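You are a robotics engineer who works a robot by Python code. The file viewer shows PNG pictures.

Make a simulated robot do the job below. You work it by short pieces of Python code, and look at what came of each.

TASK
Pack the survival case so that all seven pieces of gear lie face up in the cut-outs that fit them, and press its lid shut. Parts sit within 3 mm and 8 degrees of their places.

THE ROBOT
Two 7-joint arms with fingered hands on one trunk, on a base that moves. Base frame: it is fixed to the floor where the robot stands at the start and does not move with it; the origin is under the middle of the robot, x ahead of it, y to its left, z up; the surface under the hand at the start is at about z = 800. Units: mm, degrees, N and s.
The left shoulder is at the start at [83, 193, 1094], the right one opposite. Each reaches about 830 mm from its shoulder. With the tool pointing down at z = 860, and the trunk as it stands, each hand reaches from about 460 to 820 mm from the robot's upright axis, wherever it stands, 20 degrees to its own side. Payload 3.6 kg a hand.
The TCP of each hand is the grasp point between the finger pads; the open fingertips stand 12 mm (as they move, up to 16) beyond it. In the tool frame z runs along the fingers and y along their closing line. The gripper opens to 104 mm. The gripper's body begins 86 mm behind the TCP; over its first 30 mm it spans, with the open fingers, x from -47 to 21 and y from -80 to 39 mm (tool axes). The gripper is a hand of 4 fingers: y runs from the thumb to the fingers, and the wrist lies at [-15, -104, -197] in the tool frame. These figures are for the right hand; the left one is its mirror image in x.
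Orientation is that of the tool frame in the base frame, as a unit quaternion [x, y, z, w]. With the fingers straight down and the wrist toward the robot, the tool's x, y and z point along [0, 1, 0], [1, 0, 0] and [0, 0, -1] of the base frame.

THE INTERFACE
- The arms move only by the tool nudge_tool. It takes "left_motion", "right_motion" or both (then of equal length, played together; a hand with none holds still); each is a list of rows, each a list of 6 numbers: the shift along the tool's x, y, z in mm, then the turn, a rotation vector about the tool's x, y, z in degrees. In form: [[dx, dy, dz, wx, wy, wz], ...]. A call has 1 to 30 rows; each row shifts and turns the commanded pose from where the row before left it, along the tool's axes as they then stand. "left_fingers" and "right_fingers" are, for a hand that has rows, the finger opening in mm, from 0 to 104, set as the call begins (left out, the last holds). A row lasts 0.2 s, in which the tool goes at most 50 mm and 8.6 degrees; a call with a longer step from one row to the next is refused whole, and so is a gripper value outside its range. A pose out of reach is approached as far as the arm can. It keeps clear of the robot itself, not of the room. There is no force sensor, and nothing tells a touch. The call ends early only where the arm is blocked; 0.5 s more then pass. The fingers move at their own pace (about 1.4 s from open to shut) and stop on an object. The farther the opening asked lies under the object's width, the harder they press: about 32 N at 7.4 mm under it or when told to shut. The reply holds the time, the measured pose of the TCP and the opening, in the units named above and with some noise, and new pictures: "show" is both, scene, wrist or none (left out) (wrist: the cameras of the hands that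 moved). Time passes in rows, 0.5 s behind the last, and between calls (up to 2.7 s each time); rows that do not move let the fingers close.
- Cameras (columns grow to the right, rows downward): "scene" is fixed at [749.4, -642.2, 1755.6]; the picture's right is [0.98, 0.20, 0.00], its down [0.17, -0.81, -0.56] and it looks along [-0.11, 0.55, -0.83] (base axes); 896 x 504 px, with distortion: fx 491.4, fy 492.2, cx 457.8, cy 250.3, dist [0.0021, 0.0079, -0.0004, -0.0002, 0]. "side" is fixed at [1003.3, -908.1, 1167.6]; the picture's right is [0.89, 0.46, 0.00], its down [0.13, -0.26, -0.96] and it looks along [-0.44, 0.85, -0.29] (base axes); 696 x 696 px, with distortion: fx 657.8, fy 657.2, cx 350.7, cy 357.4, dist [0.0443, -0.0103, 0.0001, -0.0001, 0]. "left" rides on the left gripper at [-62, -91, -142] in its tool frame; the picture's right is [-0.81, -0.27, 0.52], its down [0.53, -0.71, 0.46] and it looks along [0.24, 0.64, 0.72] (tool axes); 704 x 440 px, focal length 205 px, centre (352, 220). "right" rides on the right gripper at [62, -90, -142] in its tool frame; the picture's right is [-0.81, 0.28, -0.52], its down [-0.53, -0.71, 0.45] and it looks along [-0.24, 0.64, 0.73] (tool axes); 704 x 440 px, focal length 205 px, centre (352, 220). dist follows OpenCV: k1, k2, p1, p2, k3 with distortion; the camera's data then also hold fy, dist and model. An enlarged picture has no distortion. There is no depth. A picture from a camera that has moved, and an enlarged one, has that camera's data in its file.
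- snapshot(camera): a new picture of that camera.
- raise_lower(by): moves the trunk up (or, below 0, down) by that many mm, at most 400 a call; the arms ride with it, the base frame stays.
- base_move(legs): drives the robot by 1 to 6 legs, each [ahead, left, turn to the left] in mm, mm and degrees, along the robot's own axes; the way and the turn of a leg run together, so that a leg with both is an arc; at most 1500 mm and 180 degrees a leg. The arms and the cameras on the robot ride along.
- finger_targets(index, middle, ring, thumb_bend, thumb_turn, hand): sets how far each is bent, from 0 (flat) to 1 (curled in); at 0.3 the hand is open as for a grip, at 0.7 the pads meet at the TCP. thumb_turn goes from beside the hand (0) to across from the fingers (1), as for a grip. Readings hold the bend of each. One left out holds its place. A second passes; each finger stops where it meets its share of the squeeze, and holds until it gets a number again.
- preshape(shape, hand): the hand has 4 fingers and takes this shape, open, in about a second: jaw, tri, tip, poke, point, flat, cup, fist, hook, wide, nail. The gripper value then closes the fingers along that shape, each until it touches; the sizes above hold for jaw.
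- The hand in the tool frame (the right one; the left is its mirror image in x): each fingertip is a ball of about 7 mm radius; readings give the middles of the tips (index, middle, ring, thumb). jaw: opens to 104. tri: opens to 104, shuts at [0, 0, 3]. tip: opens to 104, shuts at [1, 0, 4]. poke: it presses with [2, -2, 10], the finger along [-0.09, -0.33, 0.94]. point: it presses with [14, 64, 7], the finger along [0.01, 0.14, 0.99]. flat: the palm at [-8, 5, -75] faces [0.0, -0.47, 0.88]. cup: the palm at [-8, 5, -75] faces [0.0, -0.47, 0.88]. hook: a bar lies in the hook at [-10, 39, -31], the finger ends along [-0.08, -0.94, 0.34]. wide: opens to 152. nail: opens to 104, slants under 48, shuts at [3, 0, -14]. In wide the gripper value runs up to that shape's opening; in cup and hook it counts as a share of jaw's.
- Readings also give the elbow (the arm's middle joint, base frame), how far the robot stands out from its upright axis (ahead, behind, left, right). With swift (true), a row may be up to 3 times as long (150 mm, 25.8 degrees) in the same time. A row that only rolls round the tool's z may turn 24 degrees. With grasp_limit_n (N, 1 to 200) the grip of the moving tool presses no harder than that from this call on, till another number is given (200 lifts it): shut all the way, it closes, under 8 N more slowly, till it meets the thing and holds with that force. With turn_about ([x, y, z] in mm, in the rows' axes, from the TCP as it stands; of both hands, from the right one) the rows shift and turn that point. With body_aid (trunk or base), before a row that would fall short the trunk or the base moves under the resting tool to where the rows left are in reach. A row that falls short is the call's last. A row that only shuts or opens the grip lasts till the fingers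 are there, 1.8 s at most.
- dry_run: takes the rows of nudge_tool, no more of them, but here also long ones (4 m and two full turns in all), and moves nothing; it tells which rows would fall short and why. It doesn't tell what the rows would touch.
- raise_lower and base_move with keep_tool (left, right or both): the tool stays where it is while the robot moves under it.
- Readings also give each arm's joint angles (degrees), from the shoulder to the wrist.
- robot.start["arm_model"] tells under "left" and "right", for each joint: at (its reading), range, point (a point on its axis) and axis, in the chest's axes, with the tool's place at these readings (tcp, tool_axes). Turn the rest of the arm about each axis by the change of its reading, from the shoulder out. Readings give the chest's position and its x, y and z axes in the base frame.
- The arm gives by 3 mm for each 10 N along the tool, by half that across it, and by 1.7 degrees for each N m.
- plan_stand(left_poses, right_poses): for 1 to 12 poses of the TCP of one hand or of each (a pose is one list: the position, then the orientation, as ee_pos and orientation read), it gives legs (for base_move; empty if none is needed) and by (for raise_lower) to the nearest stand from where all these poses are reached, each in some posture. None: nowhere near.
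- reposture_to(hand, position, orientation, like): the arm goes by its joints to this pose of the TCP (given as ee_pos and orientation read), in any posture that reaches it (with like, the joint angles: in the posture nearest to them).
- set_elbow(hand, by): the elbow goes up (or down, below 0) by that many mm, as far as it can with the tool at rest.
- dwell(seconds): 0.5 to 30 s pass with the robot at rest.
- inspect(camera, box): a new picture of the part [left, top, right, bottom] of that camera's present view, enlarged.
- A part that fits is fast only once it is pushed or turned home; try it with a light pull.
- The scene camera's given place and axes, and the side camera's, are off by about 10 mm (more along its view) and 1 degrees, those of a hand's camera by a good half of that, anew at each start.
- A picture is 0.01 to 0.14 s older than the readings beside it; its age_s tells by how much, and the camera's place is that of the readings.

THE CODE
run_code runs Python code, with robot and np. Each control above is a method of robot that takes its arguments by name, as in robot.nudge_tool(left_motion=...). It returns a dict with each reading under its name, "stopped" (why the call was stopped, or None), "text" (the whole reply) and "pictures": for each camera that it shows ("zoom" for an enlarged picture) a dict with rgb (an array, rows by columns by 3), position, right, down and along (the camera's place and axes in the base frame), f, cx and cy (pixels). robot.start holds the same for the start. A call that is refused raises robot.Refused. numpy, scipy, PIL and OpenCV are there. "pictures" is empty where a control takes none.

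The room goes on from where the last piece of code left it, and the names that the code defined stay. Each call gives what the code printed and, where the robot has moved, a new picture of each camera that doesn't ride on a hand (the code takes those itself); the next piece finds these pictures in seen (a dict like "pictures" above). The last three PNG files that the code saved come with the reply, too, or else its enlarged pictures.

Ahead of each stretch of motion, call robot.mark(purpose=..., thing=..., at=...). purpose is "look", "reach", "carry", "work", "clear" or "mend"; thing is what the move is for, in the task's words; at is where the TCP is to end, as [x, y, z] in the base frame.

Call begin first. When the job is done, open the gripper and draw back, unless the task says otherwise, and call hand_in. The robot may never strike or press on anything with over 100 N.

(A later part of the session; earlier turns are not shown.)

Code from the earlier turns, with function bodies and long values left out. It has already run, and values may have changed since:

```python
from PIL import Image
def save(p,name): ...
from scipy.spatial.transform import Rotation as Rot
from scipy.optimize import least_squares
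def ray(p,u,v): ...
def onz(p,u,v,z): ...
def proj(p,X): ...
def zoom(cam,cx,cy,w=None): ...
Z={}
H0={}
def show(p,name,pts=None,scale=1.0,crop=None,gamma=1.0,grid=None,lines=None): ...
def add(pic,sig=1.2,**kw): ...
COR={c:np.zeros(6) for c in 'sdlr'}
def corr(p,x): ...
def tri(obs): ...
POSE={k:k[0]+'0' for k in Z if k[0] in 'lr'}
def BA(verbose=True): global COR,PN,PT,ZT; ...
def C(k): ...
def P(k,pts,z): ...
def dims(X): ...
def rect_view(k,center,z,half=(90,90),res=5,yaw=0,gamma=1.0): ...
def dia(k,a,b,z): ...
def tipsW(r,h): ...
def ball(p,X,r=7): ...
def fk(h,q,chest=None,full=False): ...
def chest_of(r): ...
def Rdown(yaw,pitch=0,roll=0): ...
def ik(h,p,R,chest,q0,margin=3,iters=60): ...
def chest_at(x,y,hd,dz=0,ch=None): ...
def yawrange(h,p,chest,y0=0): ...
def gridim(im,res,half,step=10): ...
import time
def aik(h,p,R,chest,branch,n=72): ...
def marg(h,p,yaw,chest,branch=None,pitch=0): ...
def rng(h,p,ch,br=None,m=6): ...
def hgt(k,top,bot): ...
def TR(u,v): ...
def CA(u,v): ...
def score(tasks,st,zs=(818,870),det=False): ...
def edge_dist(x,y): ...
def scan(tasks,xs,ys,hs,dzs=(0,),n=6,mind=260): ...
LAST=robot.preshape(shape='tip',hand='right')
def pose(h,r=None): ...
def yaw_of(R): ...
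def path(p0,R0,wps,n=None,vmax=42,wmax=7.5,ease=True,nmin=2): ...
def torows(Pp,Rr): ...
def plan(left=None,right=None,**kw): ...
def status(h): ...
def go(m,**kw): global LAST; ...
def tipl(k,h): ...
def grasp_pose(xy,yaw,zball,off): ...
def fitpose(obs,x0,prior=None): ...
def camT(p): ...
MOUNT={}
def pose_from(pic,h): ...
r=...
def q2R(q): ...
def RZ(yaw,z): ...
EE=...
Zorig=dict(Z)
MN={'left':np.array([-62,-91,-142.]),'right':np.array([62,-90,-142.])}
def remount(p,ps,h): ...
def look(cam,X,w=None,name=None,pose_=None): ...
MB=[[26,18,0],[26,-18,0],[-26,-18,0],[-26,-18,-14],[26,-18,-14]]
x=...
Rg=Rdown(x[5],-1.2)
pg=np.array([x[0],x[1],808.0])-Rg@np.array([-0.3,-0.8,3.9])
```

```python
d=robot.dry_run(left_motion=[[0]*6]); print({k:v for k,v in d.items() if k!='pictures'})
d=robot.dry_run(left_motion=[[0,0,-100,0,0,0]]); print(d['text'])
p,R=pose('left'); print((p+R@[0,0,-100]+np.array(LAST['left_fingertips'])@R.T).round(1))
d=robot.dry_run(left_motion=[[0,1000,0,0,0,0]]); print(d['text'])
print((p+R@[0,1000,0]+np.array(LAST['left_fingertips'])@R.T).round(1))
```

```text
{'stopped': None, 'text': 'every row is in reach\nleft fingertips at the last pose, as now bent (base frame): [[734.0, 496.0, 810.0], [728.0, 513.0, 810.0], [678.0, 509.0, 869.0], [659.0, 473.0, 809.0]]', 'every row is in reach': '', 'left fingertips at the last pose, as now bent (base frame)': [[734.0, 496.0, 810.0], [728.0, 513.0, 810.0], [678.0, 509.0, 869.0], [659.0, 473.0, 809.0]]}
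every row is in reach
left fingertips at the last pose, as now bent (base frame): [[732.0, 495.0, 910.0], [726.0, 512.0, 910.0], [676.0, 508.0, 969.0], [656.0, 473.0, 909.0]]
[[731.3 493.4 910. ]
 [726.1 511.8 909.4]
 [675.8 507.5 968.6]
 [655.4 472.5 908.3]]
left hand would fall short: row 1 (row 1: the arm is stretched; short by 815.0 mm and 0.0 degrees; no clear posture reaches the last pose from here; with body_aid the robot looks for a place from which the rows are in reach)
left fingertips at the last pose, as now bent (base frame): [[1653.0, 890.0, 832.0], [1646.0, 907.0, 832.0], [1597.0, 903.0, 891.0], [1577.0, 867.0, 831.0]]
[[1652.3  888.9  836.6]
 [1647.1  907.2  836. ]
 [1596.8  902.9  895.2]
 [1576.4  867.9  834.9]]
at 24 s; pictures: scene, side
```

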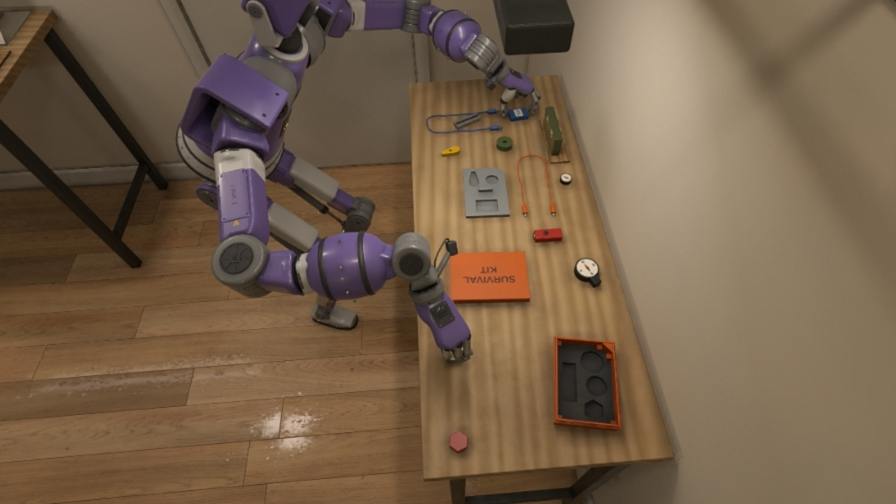

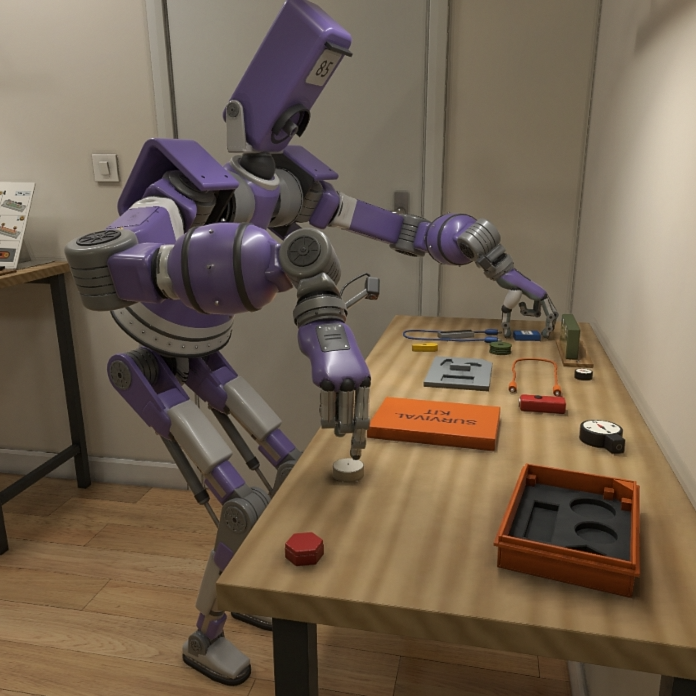

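```python
def compose(ps,rows):
    p,R=np.array(ps[0],float),np.array(ps[1])
    for r in rows:
        p=p+R@np.array(r[:3]); R=R@Rot.from_rotvec(np.radians(r[3:])).as_matrix()
    return p,R
CMD={}
def est_cmd(h,K=10):
    rs=np.random.RandomState(1); obs=[]
    for k in range(K):
        row=np.concatenate([rs.uniform(-1,1,3)*(500 if k%2 else 20),rs.uniform(-1,1,3)*90]).round(2).tolist()
        d=robot.dry_run(**{h+'_motion':[row]})
        key=[a for a in d if 'fingertips at the last' in a and a.startswith(h)][0]
        obs.append((row,np.array(d[key])))
    p0,R0=pose(h)
    def f(x):
        ps=(p0+x[:3],R0@Rot.from_rotvec(np.radians(x[3:6])).as_matrix()); T=x[6:].reshape(4,3); r=[]
        for row,o in obs:
            p,R=compose(ps,[row]); r.append((p+T@R.T-o).ravel())
        return np.concatenate(r)
    s=least_squares(f,np.concatenate([np.zeros(6),np.ravel(LAST[h+'_fingertips'])]))
    CMD[h]=(p0+s.x[:3],R0@Rot.from_rotvec(np.radians(s.x[3:6])).as_matrix())
    print(h,'cmd',CMD[h][0].round(2),'cmd-meas',s.x[:6].round(2),'rms',s.fun.std().round(2))
t=time.time(); est_cmd('left'); est_cmd('right'); print(time.time()-t)
```

```text
left cmd [695.35 488.92 813.15] cmd-meas [-0.15  0.62  0.35  0.28 -0.03  0.03] rms 0.26
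right cmd [ 658.69 -259.01  848.86] cmd-meas [ 0.99  0.89  1.06  0.09 -0.04 -0.15] rms 0.24
6.619826316833496
at 24 s; pictures: scene, side
```

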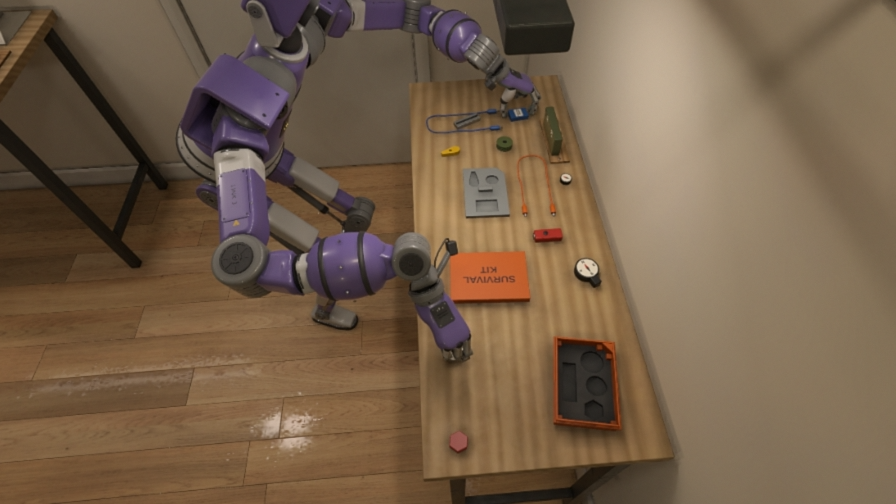

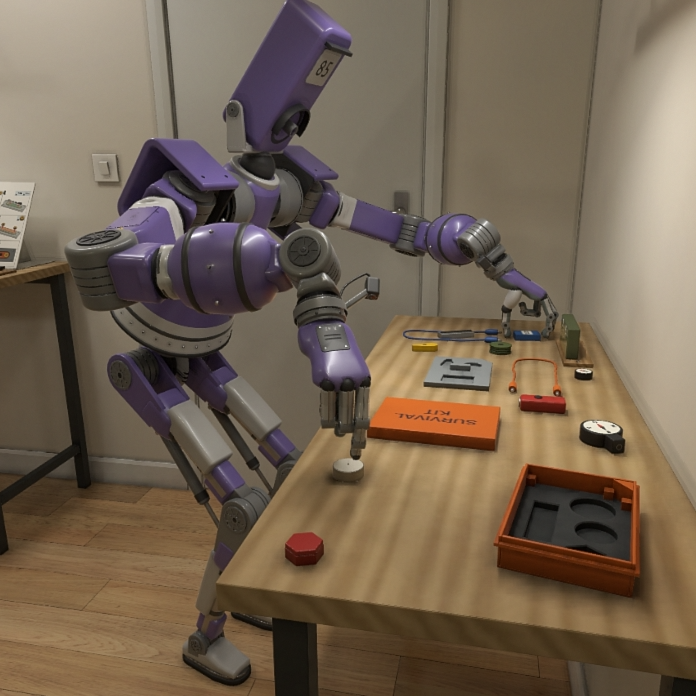

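```python
def plan(left=None,right=None,**kw):
    W={h:w for h,w in (('left',left),('right',right)) if w is not None}
    n=max(len(path(*CMD[h],W[h],**kw)[0])-1 for h in W)
    return {h+'_motion':torows(*path(*CMD[h],W[h],n=n,**kw)) for h in W}
def go(m,**kw):
    global LAST
    LAST=robot.nudge_tool(**m,**kw)
    print('t',LAST['time_s'],'stopped',LAST['stopped'],'rows',[len(v) for v in m.values()])
    for k in m:
        h=k.split('_')[0]; CMD[h]=compose(CMD[h],m[k]); p,R=pose(h)
        print(h,'pos',p,'err',(p-CMD[h][0]).round(1),'rot err',np.degrees(Rot.from_matrix(R@CMD[h][1].T).as_rotvec()).round(2),'yaw %.1f'%yaw_of(R),'open',LAST[h+'_opening'],'\n  tips',LAST[h+'_fingertips'],'q',LAST[h+'_joint angles'],'elbow',LAST[h+'_elbow'])
    return LAST
def best(h):
    p,R=pose(h); pc,Rc=CMD[h]
    if np.linalg.norm(p-pc)>4: return p,R
    return (p+pc)/2,Rot.from_matrix(np.array([R,Rc])).mean().as_matrix()
def look(cam,X,w=None,name=None,pose_=None):
    key={'scene':'s','side':'d','left':'l','right':'r'}[cam]
    p0=robot.snapshot(camera=cam)['pictures'][cam]
    uv=proj(corr(p0,COR[key]),np.array(X,float))[0]
    H,W=p0['rgb'].shape[:2]
    w=w or {'s':149,'d':116}.get(key,117); h=w*H/W
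    cx=np.clip(uv[0],w/2+1,W-w/2-1); cy=np.clip(uv[1],h/2+1,H-h/2-1)
    p=zoom(cam,cx,cy,w)
    if key in 'lr':
        Zorig[name]=p; p=remount(p,best(cam),cam); EE[pose_ or name]=best(cam); POSE[name]=pose_ or name
    Z[name]=p
    return p
def tipl(k,h):
    p=C(k); pt,Rt=best(h); return [ball(p,X) for X in pt+np.array(LAST[h+'_fingertips'])@Rt.T]
m=plan(left=[(pg,Rg)],nmin=1); m['left_motion'].append([0]*6)
go(m,left_fingers=0,grasp_limit_n=5)
look('left',np.array(LAST['left_ee_pos'])+[0,0,-3],150,'l7_a'); 
Image.fromarray(show(Z['l7_a'],None,scale=1.5,lines=tipl('l7_a','left'))).save('a.png')
look('side',LAST['left_ee_pos'],116,'d7'); show(Z['d7'],'b.png',scale=2,crop=(150,200,600,500),gamma=0.7)
```

```text
t 24.5 stopped None rows [2]
left pos [696.7 490.  813.3] err [ 0.7 -0.1  1.4] rot err [-0.15 -0.07  0.15] yaw 23.3 open 49.2 
  tips [[-8.5, 28.8, 4.6], [9.8, 30.1, 4.0], [24.8, -6.4, -56.1], [-0.3, -36.4, 3.3]] q [90.1, 52.0, -61.4, 101.2, 35.9, -79.8, 68.2] elbow [361.2, 639.2, 989.5]
at 24 s; pictures: scene, side, a.png, b.png
```

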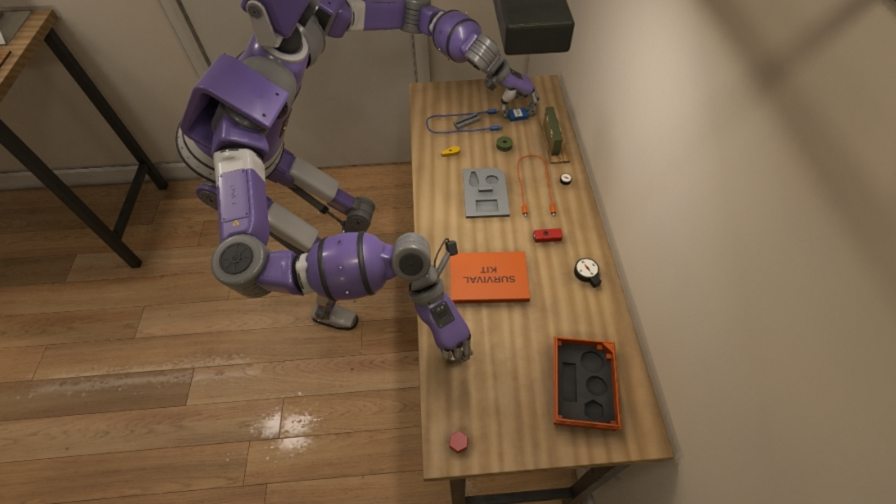

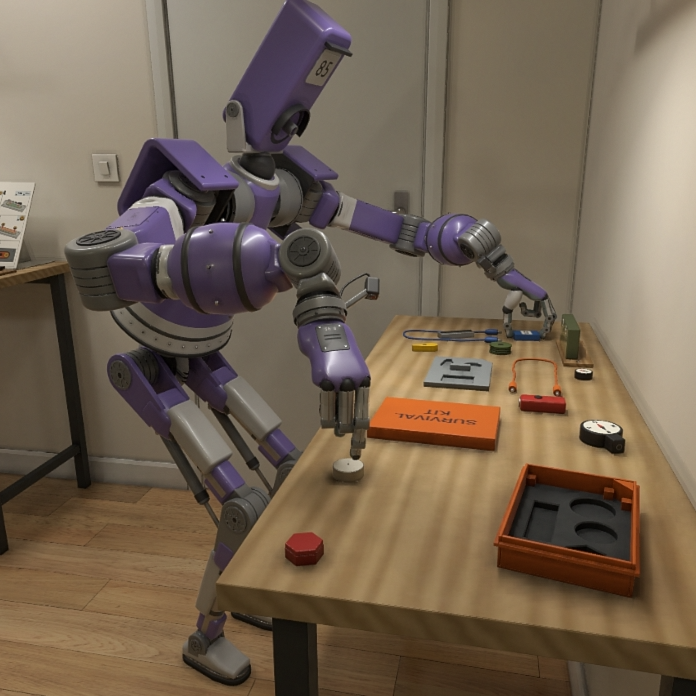

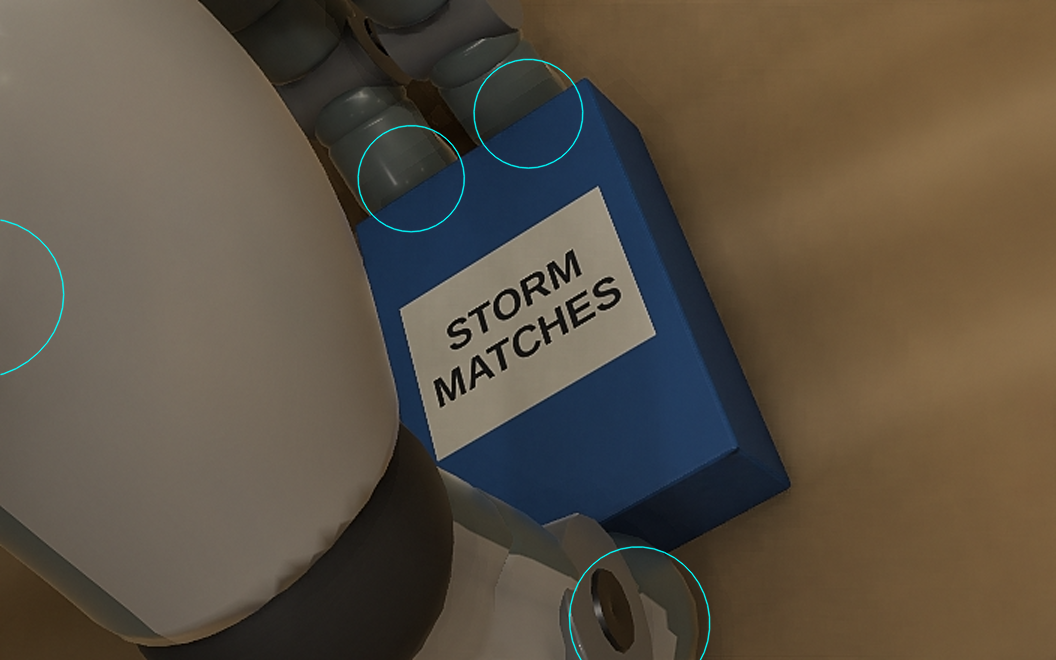

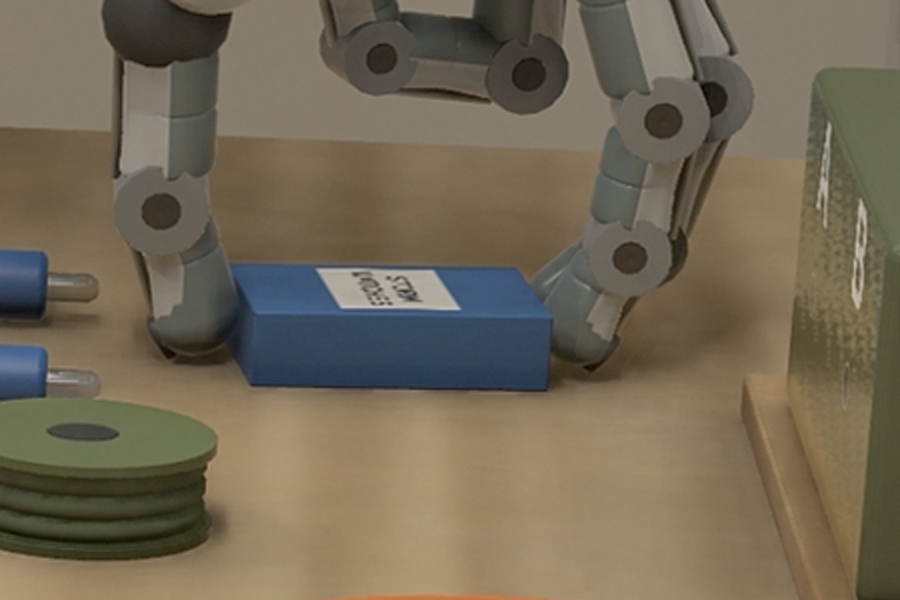

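```python
def inhand(x,h,k=None):
    pt,Rt=EE[POSE[k]] if k else best(h); Ro=Rot.from_euler('xyz',x[3:],degrees=True).as_matrix()
    return Rt.T@(x[:3]-pt),Rt.T@Ro
x7=fitpose([(C('l7_a'),MB,np.array([(356,228),(585,77),(737,448),(791,486),(638,128)])/1.5)],[696,488,814.4,0,0,22],prior=[50,50,.3,.5,.5,50])
print(inhand(x7,'left')[0])
p0,R0=CMD['left']
robot.mark(purpose="carry",thing="storm matches",at=[662,136,820])
m={'left_motion':torows(*path(p0,R0,[(p0+[0,0,30],R0)],n=4,ease=False))}
go(m)
look('left',np.array(LAST['left_ee_pos'])+[0,0,-3],150,'l8_a'); 
Image.fromarray(show(Z['l8_a'],None,scale=1.5,lines=tipl('l8_a','left'))).save('a.png')
look('side',LAST['left_ee_pos'],116,'d8'); show(Z['d8'],'b.png',scale=2,crop=(150,200,600,500),gamma=0.7)
```

```text
fit [694.68 488.69 814.17  -0.28   0.21  22.5 ] sd [0.15 0.16 0.27 0.33 0.27 0.16] maxres 1.25
[-0.57741267 -2.04795244 -1.60459387]
t 25.8 stopped None rows [4]
left pos [696.  490.4 842.6] err [-0.   0.3  0.7] rot err [-0.18  0.09  0.05] yaw 23.2 open 46.6 
  tips [[-9.8, 28.1, 4.0], [6.9, 29.5, 3.8], [25.3, -5.9, -65.2], [0.0, -35.9, 3.0]] q [92.7, 52.2, -59.6, 102.3, 38.6, -83.4, 66.3] elbow [368.3, 640.7, 1000.1]
at 26 s; pictures: scene, side, a.png, b.png
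```

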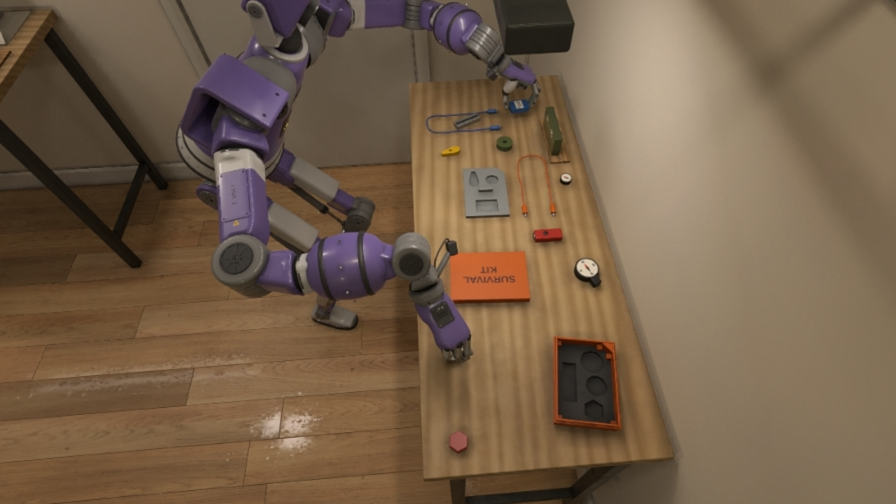

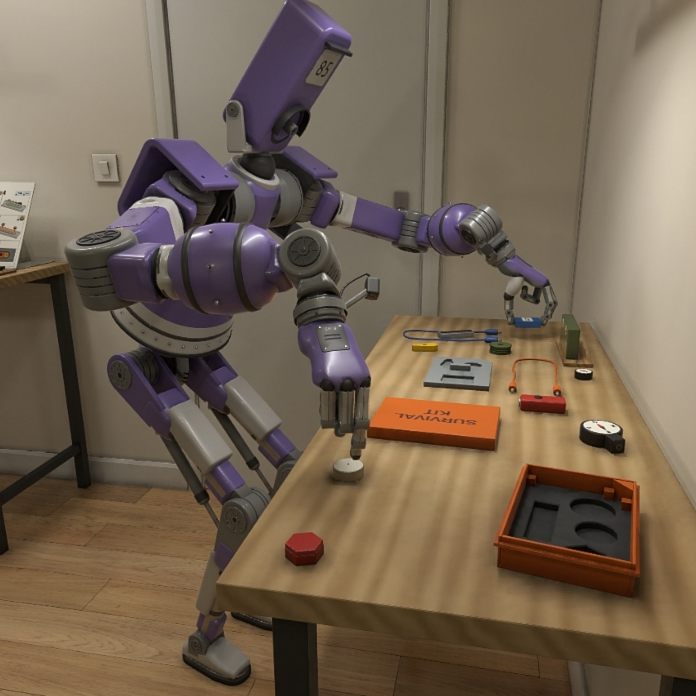

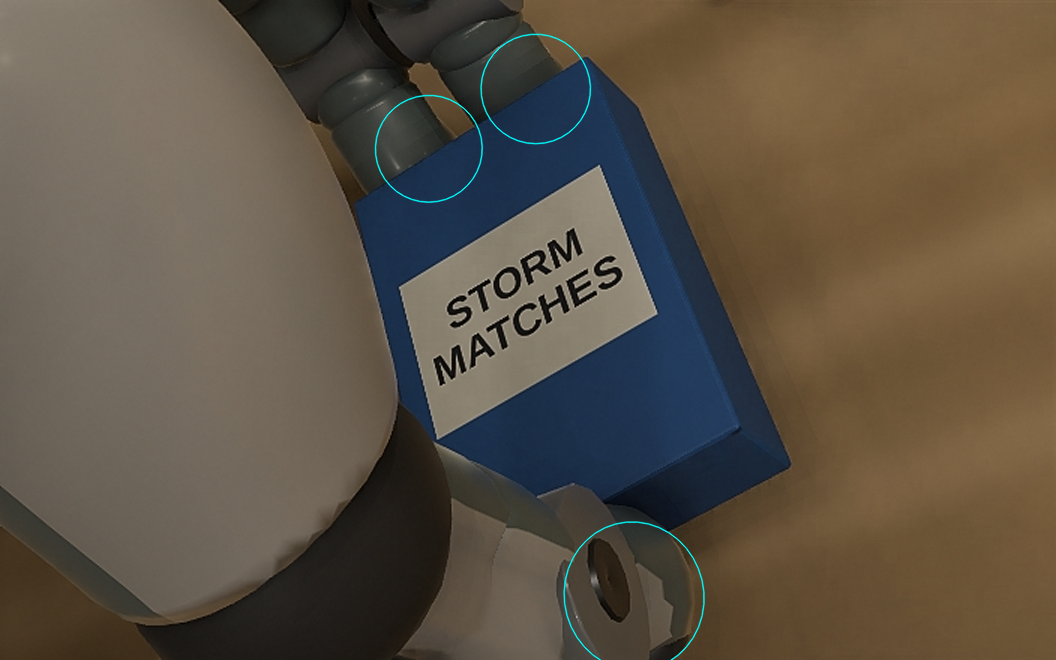

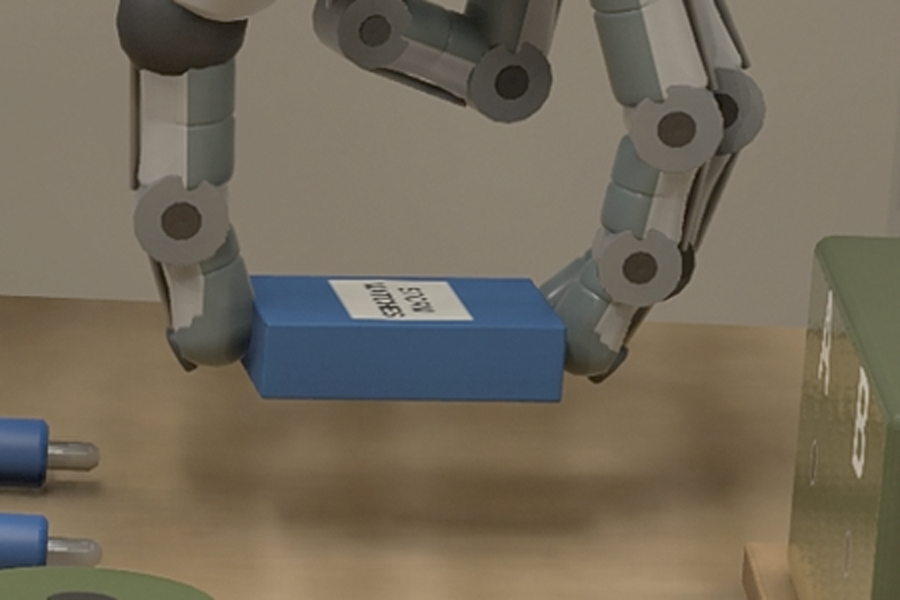

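```python
x8=fitpose([(C('l8_a'),MB,np.array([(356,204),(587,56),(739,428),(791,465),(638,106)])/1.5),(C('d8'),[[-26,18,0],[26,18,0],[26,-18,0],[-26,-18,0],[-26,-18,-14],[26,-18,-14]],np.array([(250,276),(531,279),(565,328),(266,324),(263,398),(561,402)])/2+[150,200])],[696,488,844,0,0,22])
IH=inhand(x8,'left'); print(IH[0],Rot.from_matrix(Rdown(0)@IH[1]).as_euler('xyz',degrees=True))
def tool_for(IH,pos,yaw,rx=0,ry=0):
    Ro=Rot.from_euler('xyz',[rx,ry,yaw],degrees=True).as_matrix(); Rt=Ro@IH[1].T; return np.array(pos,float)-Rt@IH[0],Rt
tyaw=np.degrees(np.arctan2(*(PT['T4']-PT['T5'])[[1,0]])); tc=(PT['T1']+PT['T4'])/2; zt=tc[2]
rc=np.mean([PT[n] for n in ['Ta','Tb','Tc','Td']],0); print(rc,tyaw)
tg=tool_for(IH,[rc[0],rc[1],zt+14+6],tyaw); p0,R0=CMD['left']
m=plan(left=[([685,420,860],Rdown(20,-1)),([664,190,858],tg[1]),(tg[0]+[0,2,14],tg[1]),tg],vmax=36)
go(m)
look('left',np.array(LAST['left_ee_pos'])+[0,0,-10],170,'l9_a'); show(Z['l9_a'],'a.png',scale=1.5,gamma=0.7)
look('scene',[662,150,815],149,'s9'); show(Z['s9'],'b.png',scale=2.5,crop=(280,130,640,400),gamma=0.7)
look('side',[662,150,815],116,'d9'); show(Z['d9'],'c.png',scale=2,crop=(110,230,560,480),gamma=0.7)
```

```text
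fit [695.   489.51 842.31   0.27  -0.55  22.04] sd [0.09 0.11 0.15 0.34 0.22 0.16] maxres 4.59
[-0.27384843 -1.21723956 -0.07268836] [ 0.31099908  0.57736752 -1.09257551]
[661.7280004  136.32471394 808.701807  ] 13.662239738704955
t 28.7 stopped None rows [12]
left pos [661.4 137.9 829. ] err [-1.4  1.   0.4] rot err [ 0.02 -0.12 -0.12] yaw 14.6 open 46.7 
  tips [[-9.8, 28.1, 4.0], [6.9, 29.5, 3.8], [25.3, -5.9, -65.2], [0.0, -35.9, 3.0]] q [99.3, 3.3, -73.6, 86.8, 26.4, -100.7, 84.0] elbow [465.7, 401.4, 976.2]
at 29 s; pictures: scene, side, a.png, b.png, c.png
```

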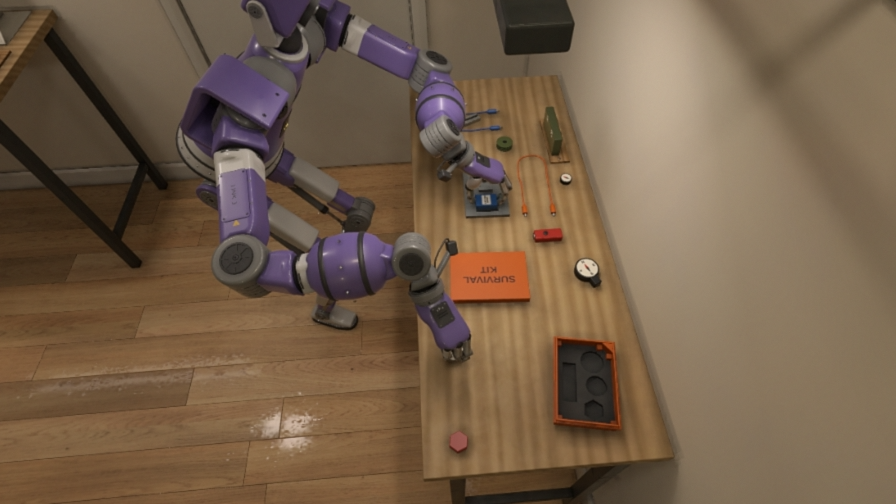

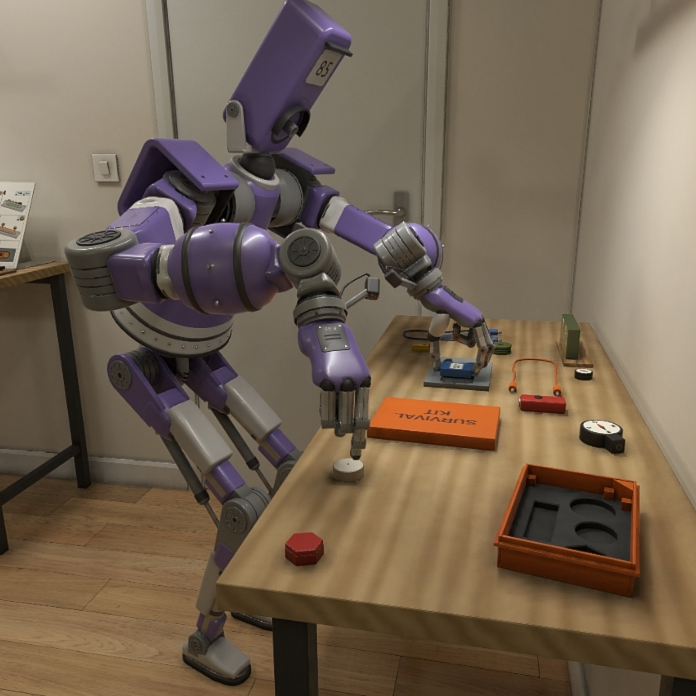

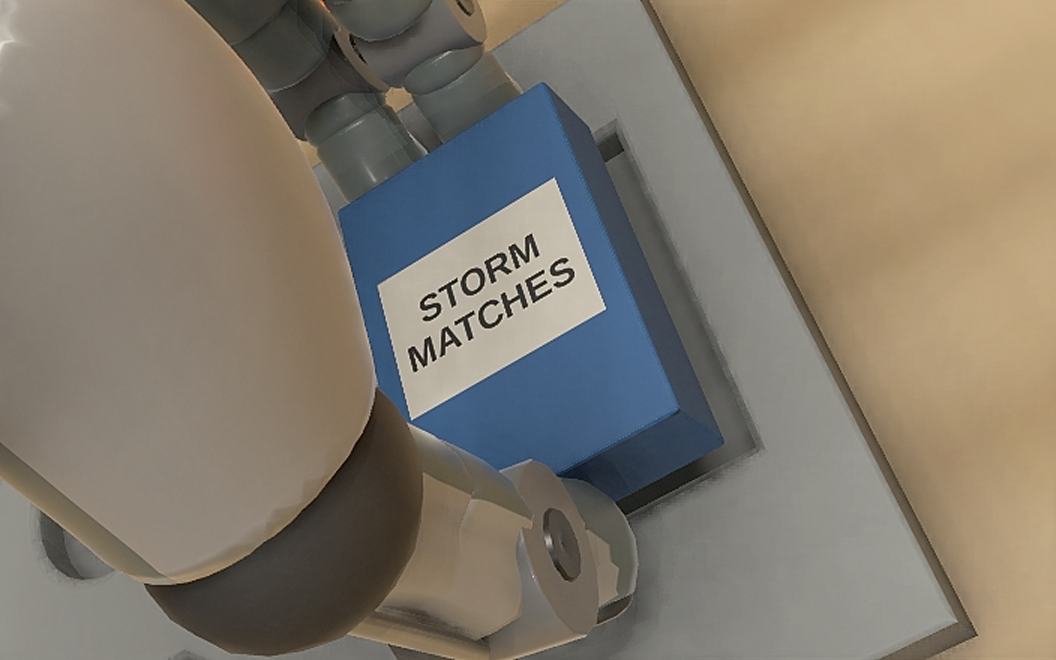

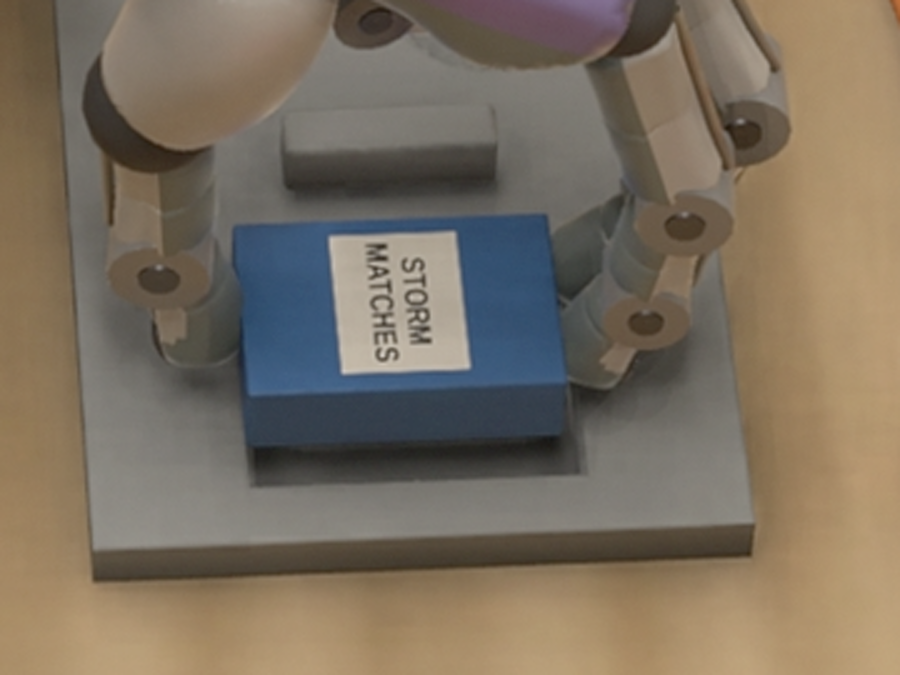

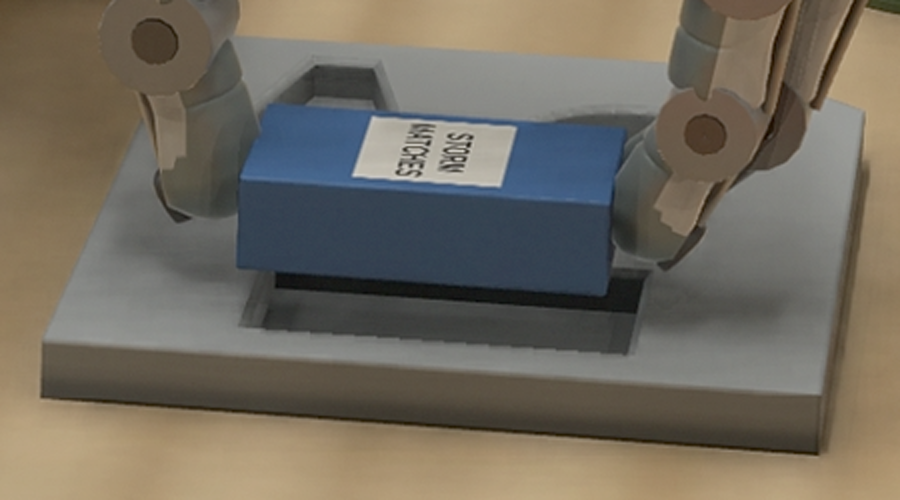

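```python
B6=[[-26,18,0],[26,18,0],[26,-18,0],[-26,-18,0],[-26,-18,-14],[26,-18,-14]]
def unc(uv,scale,x0=0,y0=0): return (np.array(uv,float)+0.5)/scale-0.5+[x0,y0]
os_=(C('s9'),B6,unc([(235,226),(548,214),(567,383),(247,393),(250,447),(563,434)],2.5,280,130))
od_=(C('d9'),B6,unc([(268,104),(627,128),(613,206),(240,179),(238,268),(607,295)],2,110,230))
xa=fitpose([os_,od_],[662,136,828,0,0,13])
def shiftcam(p,X,uv,rot=False):
    """move a hand camera a little so that known points match"""
    def f(x): 
        q=corr(p,x); return np.concatenate([(proj(q,np.array(X))-uv).ravel(),x/np.array([1,1,1,.15,.15,.15])])
    s=least_squares(f,np.zeros(6)); print('cam shift',s.x.round(2),'res',np.abs(s.fun[:-6]).max().round(2)); return corr(p,s.x)
pl=shiftcam(C('l9_a'),[PT['Tc'],PT['Td'],PT['T5']],unc([(618,118),(764,448),(958,625)],1.5))
ol_=(pl,MB,unc([(338,212),(544,82),(679,409),(725,443),(588,125)],1.5))
xb=fitpose([ol_],xa); xc=fitpose([os_,od_,ol_],xa)
print('pocket',rc.round(2),tyaw)
print(P('s9',unc([(252,488),(587,474)],2.5,280,130),zt).round(2),PT['Td'].round(2),PT['Tc'].round(2))
```

```text
fit [659.09 136.13 830.7    0.3    0.37  14.  ] sd [0.13 0.3  0.19 0.4  0.29 0.31] maxres 1.44
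cam shift [-0.08  1.01  0.35 -0.08 -0.06 -0.06] res 2.01
fit [660.28 137.46 828.24   0.38  -0.37  13.96] sd [0.41 0.36 0.83 0.51 0.57 0.2 ] maxres 0.93
fit [659.08 136.44 830.55   0.18   0.61  14.15] sd [0.08 0.1  0.12 0.31 0.2  0.16] maxres 1.86
pocket [661.73 136.32 808.7 ] 13.662239738704955
[[639.45 110.89 808.7 ]
 [692.99 124.06 808.7 ]] [639.13 110.84 808.75] [693.6  123.97 808.68]
at 29 s; pictures: none, as the robot has not moved
```

```python
def moved(h,x,pos,yaw,level=True):
    """commanded pose that takes the held thing from its measured pose x to pos, yaw"""
    Ro=Rot.from_euler('xyz',x[3:],degrees=True).as_matrix()
    Rn=Rot.from_euler('xyz',[0,0,yaw] if level else [x[3],x[4],yaw],degrees=True).as_matrix()
    D=Rn@Ro.T; p,R=CMD[h]; return np.array(pos,float)+D@(p-x[:3]),D@R
a=moved('left',xc,[rc[0],rc[1],zt+14+3.5],tyaw); b=moved('left',xc,[rc[0],rc[1],zt+14-1.3],tyaw)
m={'left_motion':torows(*path(*CMD['left'],[a],n=2,ease=False))+torows(*path(*a,[b],n=2,ease=False))}
go(m)
look('left',np.array(LAST['left_ee_pos'])+[0,0,-10],170,'l10_a'); show(Z['l10_a'],'a.png',scale=1.5,gamma=0.7)
look('scene',[662,150,815],149,'s10'); show(Z['s10'],'b.png',scale=2.5,crop=(280,130,640,400),gamma=0.7)
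look('side',[662,150,815],116,'d10'); show(Z['d10'],'c.png',scale=2,crop=(110,230,560,480),gamma=0.7)
```

```text
t 29.8 stopped None rows [4]
left pos [666.4 136.  820.1] err [ 0.9 -0.8  0.6] rot err [ 0.11  0.03 -0.3 ] yaw 14.0 open 47.0 
  tips [[-9.8, 28.1, 4.0], [9.5, 28.7, 2.9], [25.0, -5.3, -63.9], [0.0, -35.9, 3.0]] q [98.7, 3.1, -74.1, 85.4, 25.4, -98.7, 83.6] elbow [465.4, 397.5, 973.8]
at 30 s; pictures: scene, side, a.png, b.png, c.png
```

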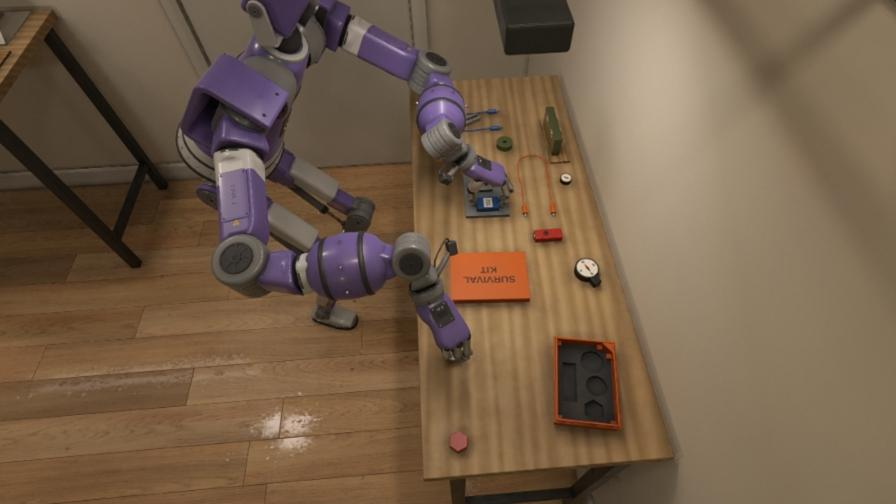

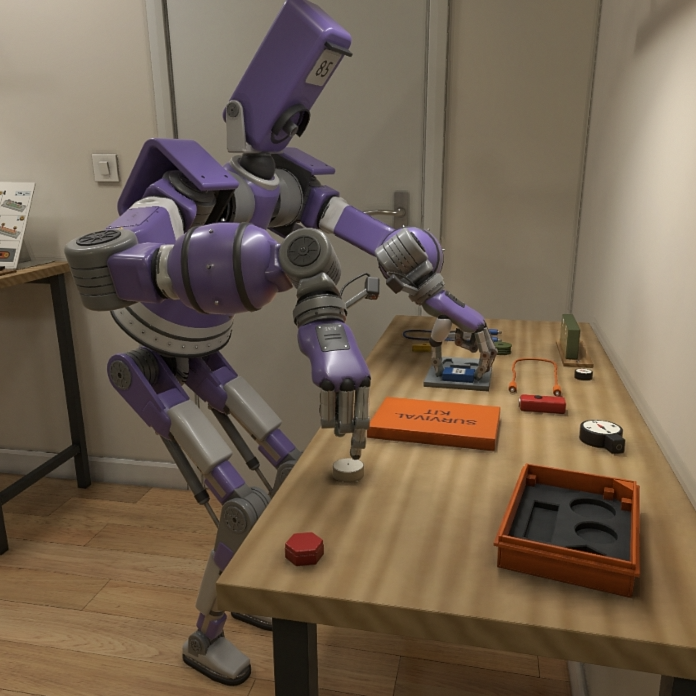

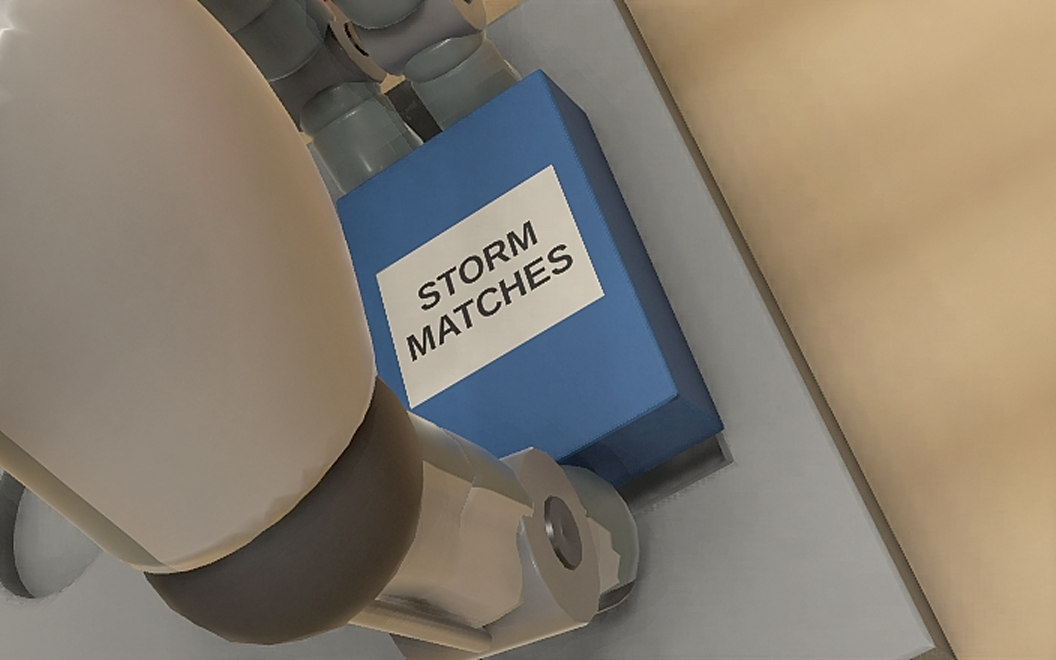

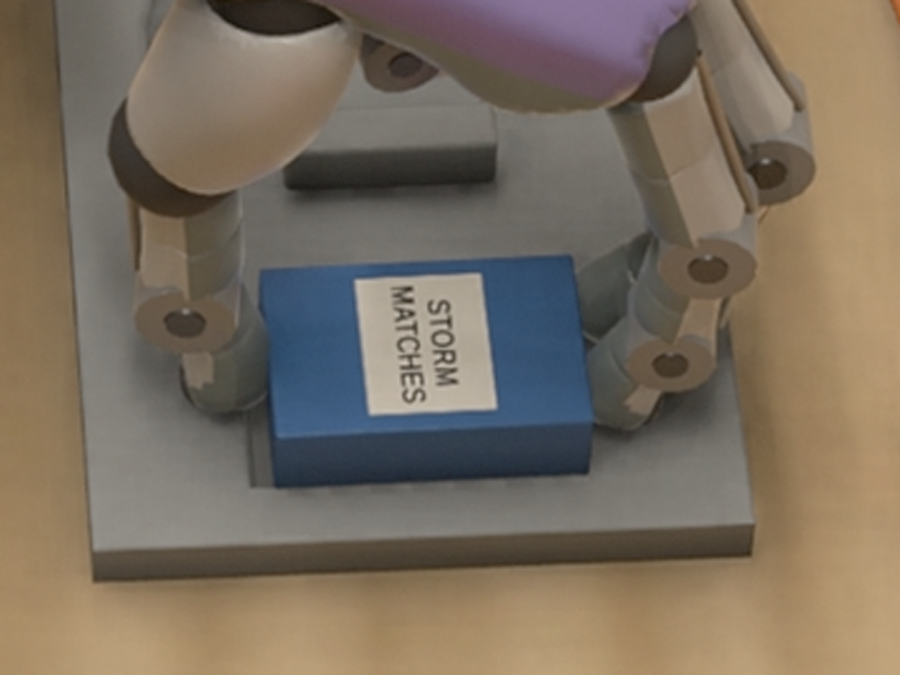

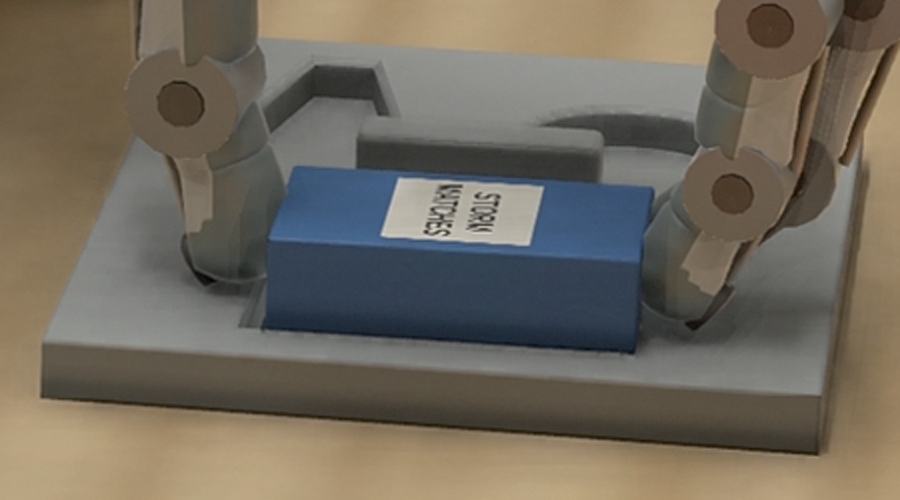

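```python
os_=(C('s10'),B6,unc([(261,270),(571,255),(591,421),(273,436),(276,487),(588,472)],2.5,280,130))
od_=(C('d10'),B6,unc([(293,166),(655,187),(641,264),(267,239),(265,327),(635,352)],2,110,230))
xa=fitpose([os_,od_],[662,136,828,0,0,13]); print(xa[:3]-xc[:3], np.array([666.4,136.0,820.1])-[661.4,137.9,829.0])
for k in ['l9_a','l10_a']: print(pose_from(Zorig[k],'left')[0].round(2))
print(P('s10',unc([(92,550),(753,522)],2.5,280,130),zt).round(2),PT['T5'].round(2),PT['T4'].round(2))
```

```text
fit [663.76 134.98 822.76  -0.61  -0.13  14.1 ] sd [0.13 0.3  0.19 0.4  0.29 0.31] maxres 1.88
[ 4.67726375 -1.45159836 -7.793094  ] [ 5.  -1.9 -8.9]
[661.3  137.89 828.98]
[667.49 135.5  821.09]
[[616.03  93.26 808.7 ]
 [721.11 119.15 808.7 ]] [616.41  93.48 808.68] [721.62 119.06 808.7 ]
at 30 s; pictures: none, as the robot has not moved
```

```python
def seq(h,wps):
    rows=[];ps=CMD[h]
    for w in wps:
        n=w[2] if len(w)>2 else 1
        rows+=torows(*path(*ps,[w[:2]],n=n,ease=False)); ps=w[:2]
    return {h+'_motion':rows}
p,R=CMD['left']; R2=Rot.from_euler('z',-0.2,degrees=True).as_matrix()@R
go(seq('left',[(p+[-0.5,0.3,2.2],R),(p+[-1.75,0.95,1.8],R2),(p+[-1.75,0.95,-0.3],R2)]))
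look('scene',[662,150,815],149,'s11'); show(Z['s11'],'b.png',scale=2.5,crop=(280,130,640,400),gamma=0.7)
look('side',[662,150,815],116,'d11'); show(Z['d11'],'c.png',scale=2,crop=(110,230,560,480),gamma=0.7)
```

```text
t 30.7 stopped None rows [3]
left pos [664.4 138.  821.9] err [0.6 0.3 2.7] rot err [ 0.11  0.03 -0.1 ] yaw 14.0 open 47.0 
  tips [[-9.8, 28.1, 4.0], [9.5, 28.7, 2.9], [25.0, -5.3, -63.9], [0.8, -35.0, 2.2]] q [98.5, 3.4, -74.1, 86.2, 25.3, -99.1, 83.7] elbow [465.0, 396.6, 969.1]
at 31 s; pictures: scene, side, b.png, c.png
```

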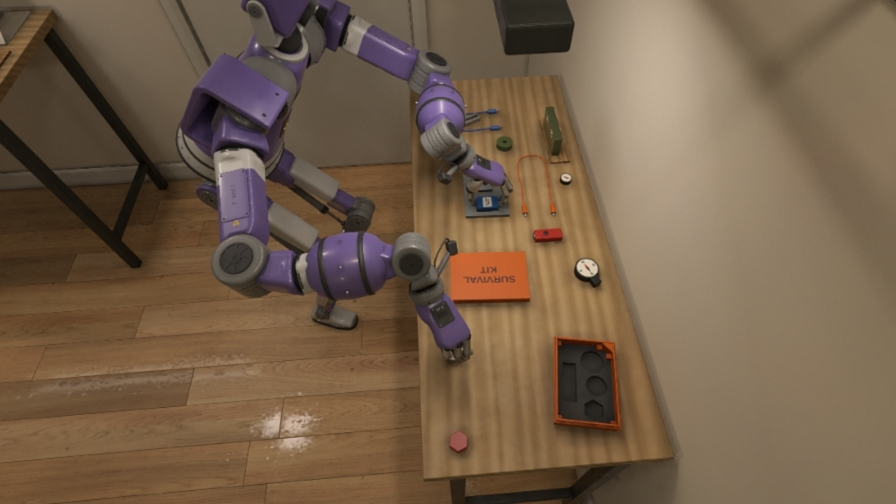

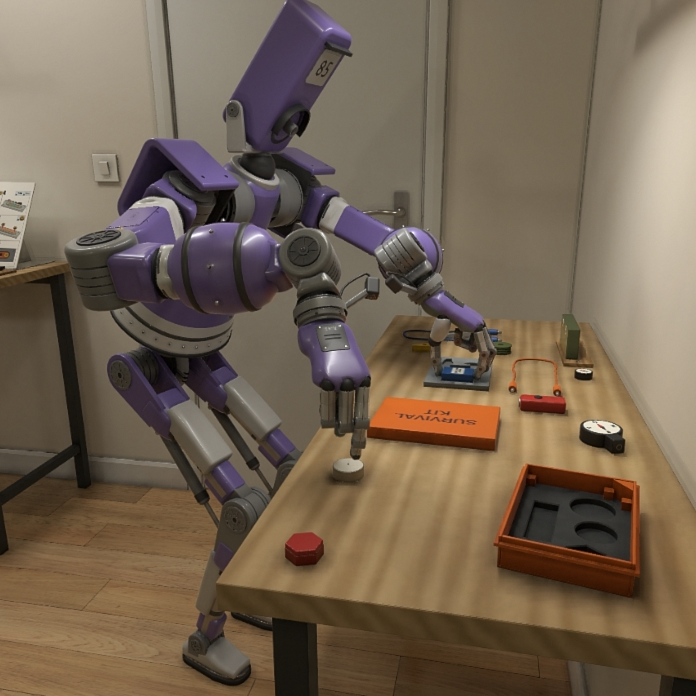

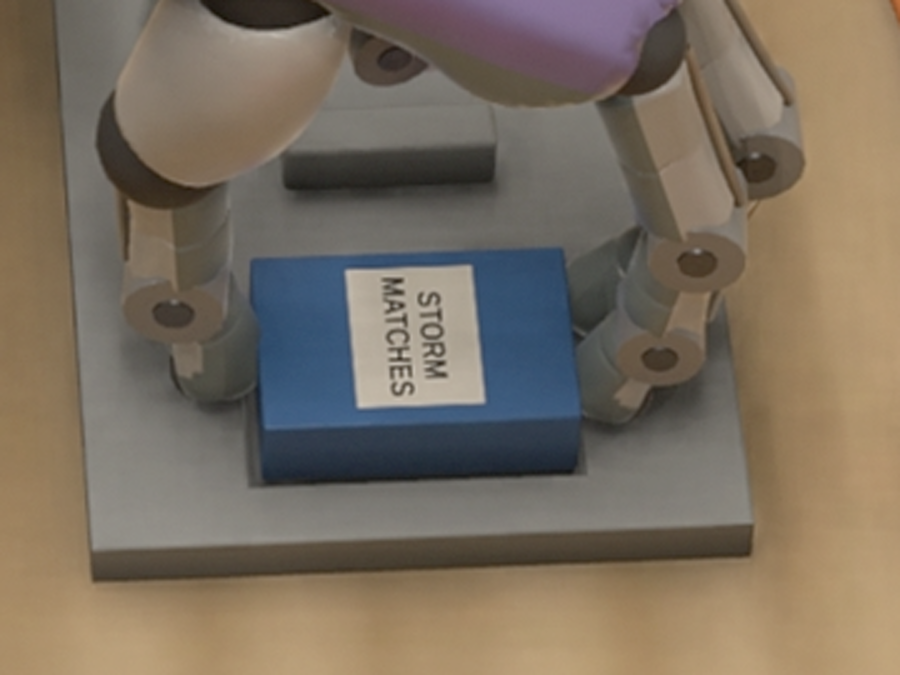

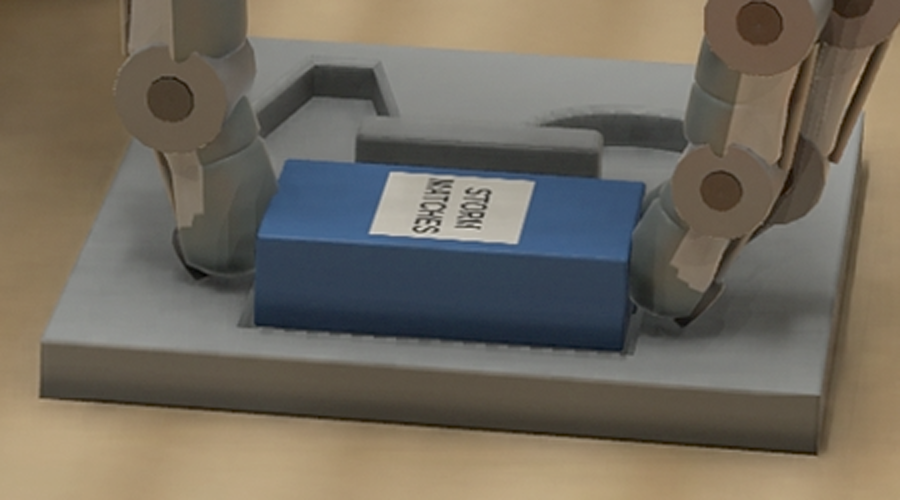

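```python
os_=(C('s11'),B6,unc([(251,260),(564,248),(581,415),(264,429),(266,481),(577,471)],2.5,280,130))
od_=(C('d11'),B6,unc([(285,159),(645,181),(630,259),(256,234),(254,323),(624,349)],2,110,230))
xa=fitpose([os_,od_],[662,136,828,0,0,13]); print(rc)
if np.linalg.norm(xa[:2]-rc[:2])<1.3:
    p,R=CMD['left']
    robot.mark(purpose="clear",thing="storm matches",at=(p+[0,0,30]).round().tolist())
    go(seq('left',[(p+[0,0,1.5],R),(p+[0,0,2.0],R)]),left_fingers=62)
    look('scene',[662,150,815],149,'s12'); show(Z['s12'],'b.png',scale=2.5,crop=(280,130,640,400),gamma=0.7)
    look('side',[662,150,815],116,'d12'); show(Z['d12'],'c.png',scale=2,crop=(110,230,560,480),gamma=0.7)
```

```text
fit [662.06 135.65 823.13   0.07  -0.08  13.66] sd [0.13 0.3  0.19 0.4  0.29 0.31] maxres 1.32
[661.7280004  136.32471394 808.701807  ]
t 31.6 stopped None rows [2]
left pos [664.5 138.2 822. ] err [0.7 0.5 0.8] rot err [ 0.11  0.03 -0.1 ] yaw 14.0 open 52.9 
  tips [[-9.2, 32.5, 3.4], [9.3, 32.5, 4.1], [25.0, -5.3, -63.9], [2.2, -37.9, 2.9]] q [98.5, 3.4, -74.0, 86.2, 25.3, -99.2, 83.7] elbow [465.0, 396.6, 969.1]
at 32 s; pictures: scene, side, b.png, c.png
```

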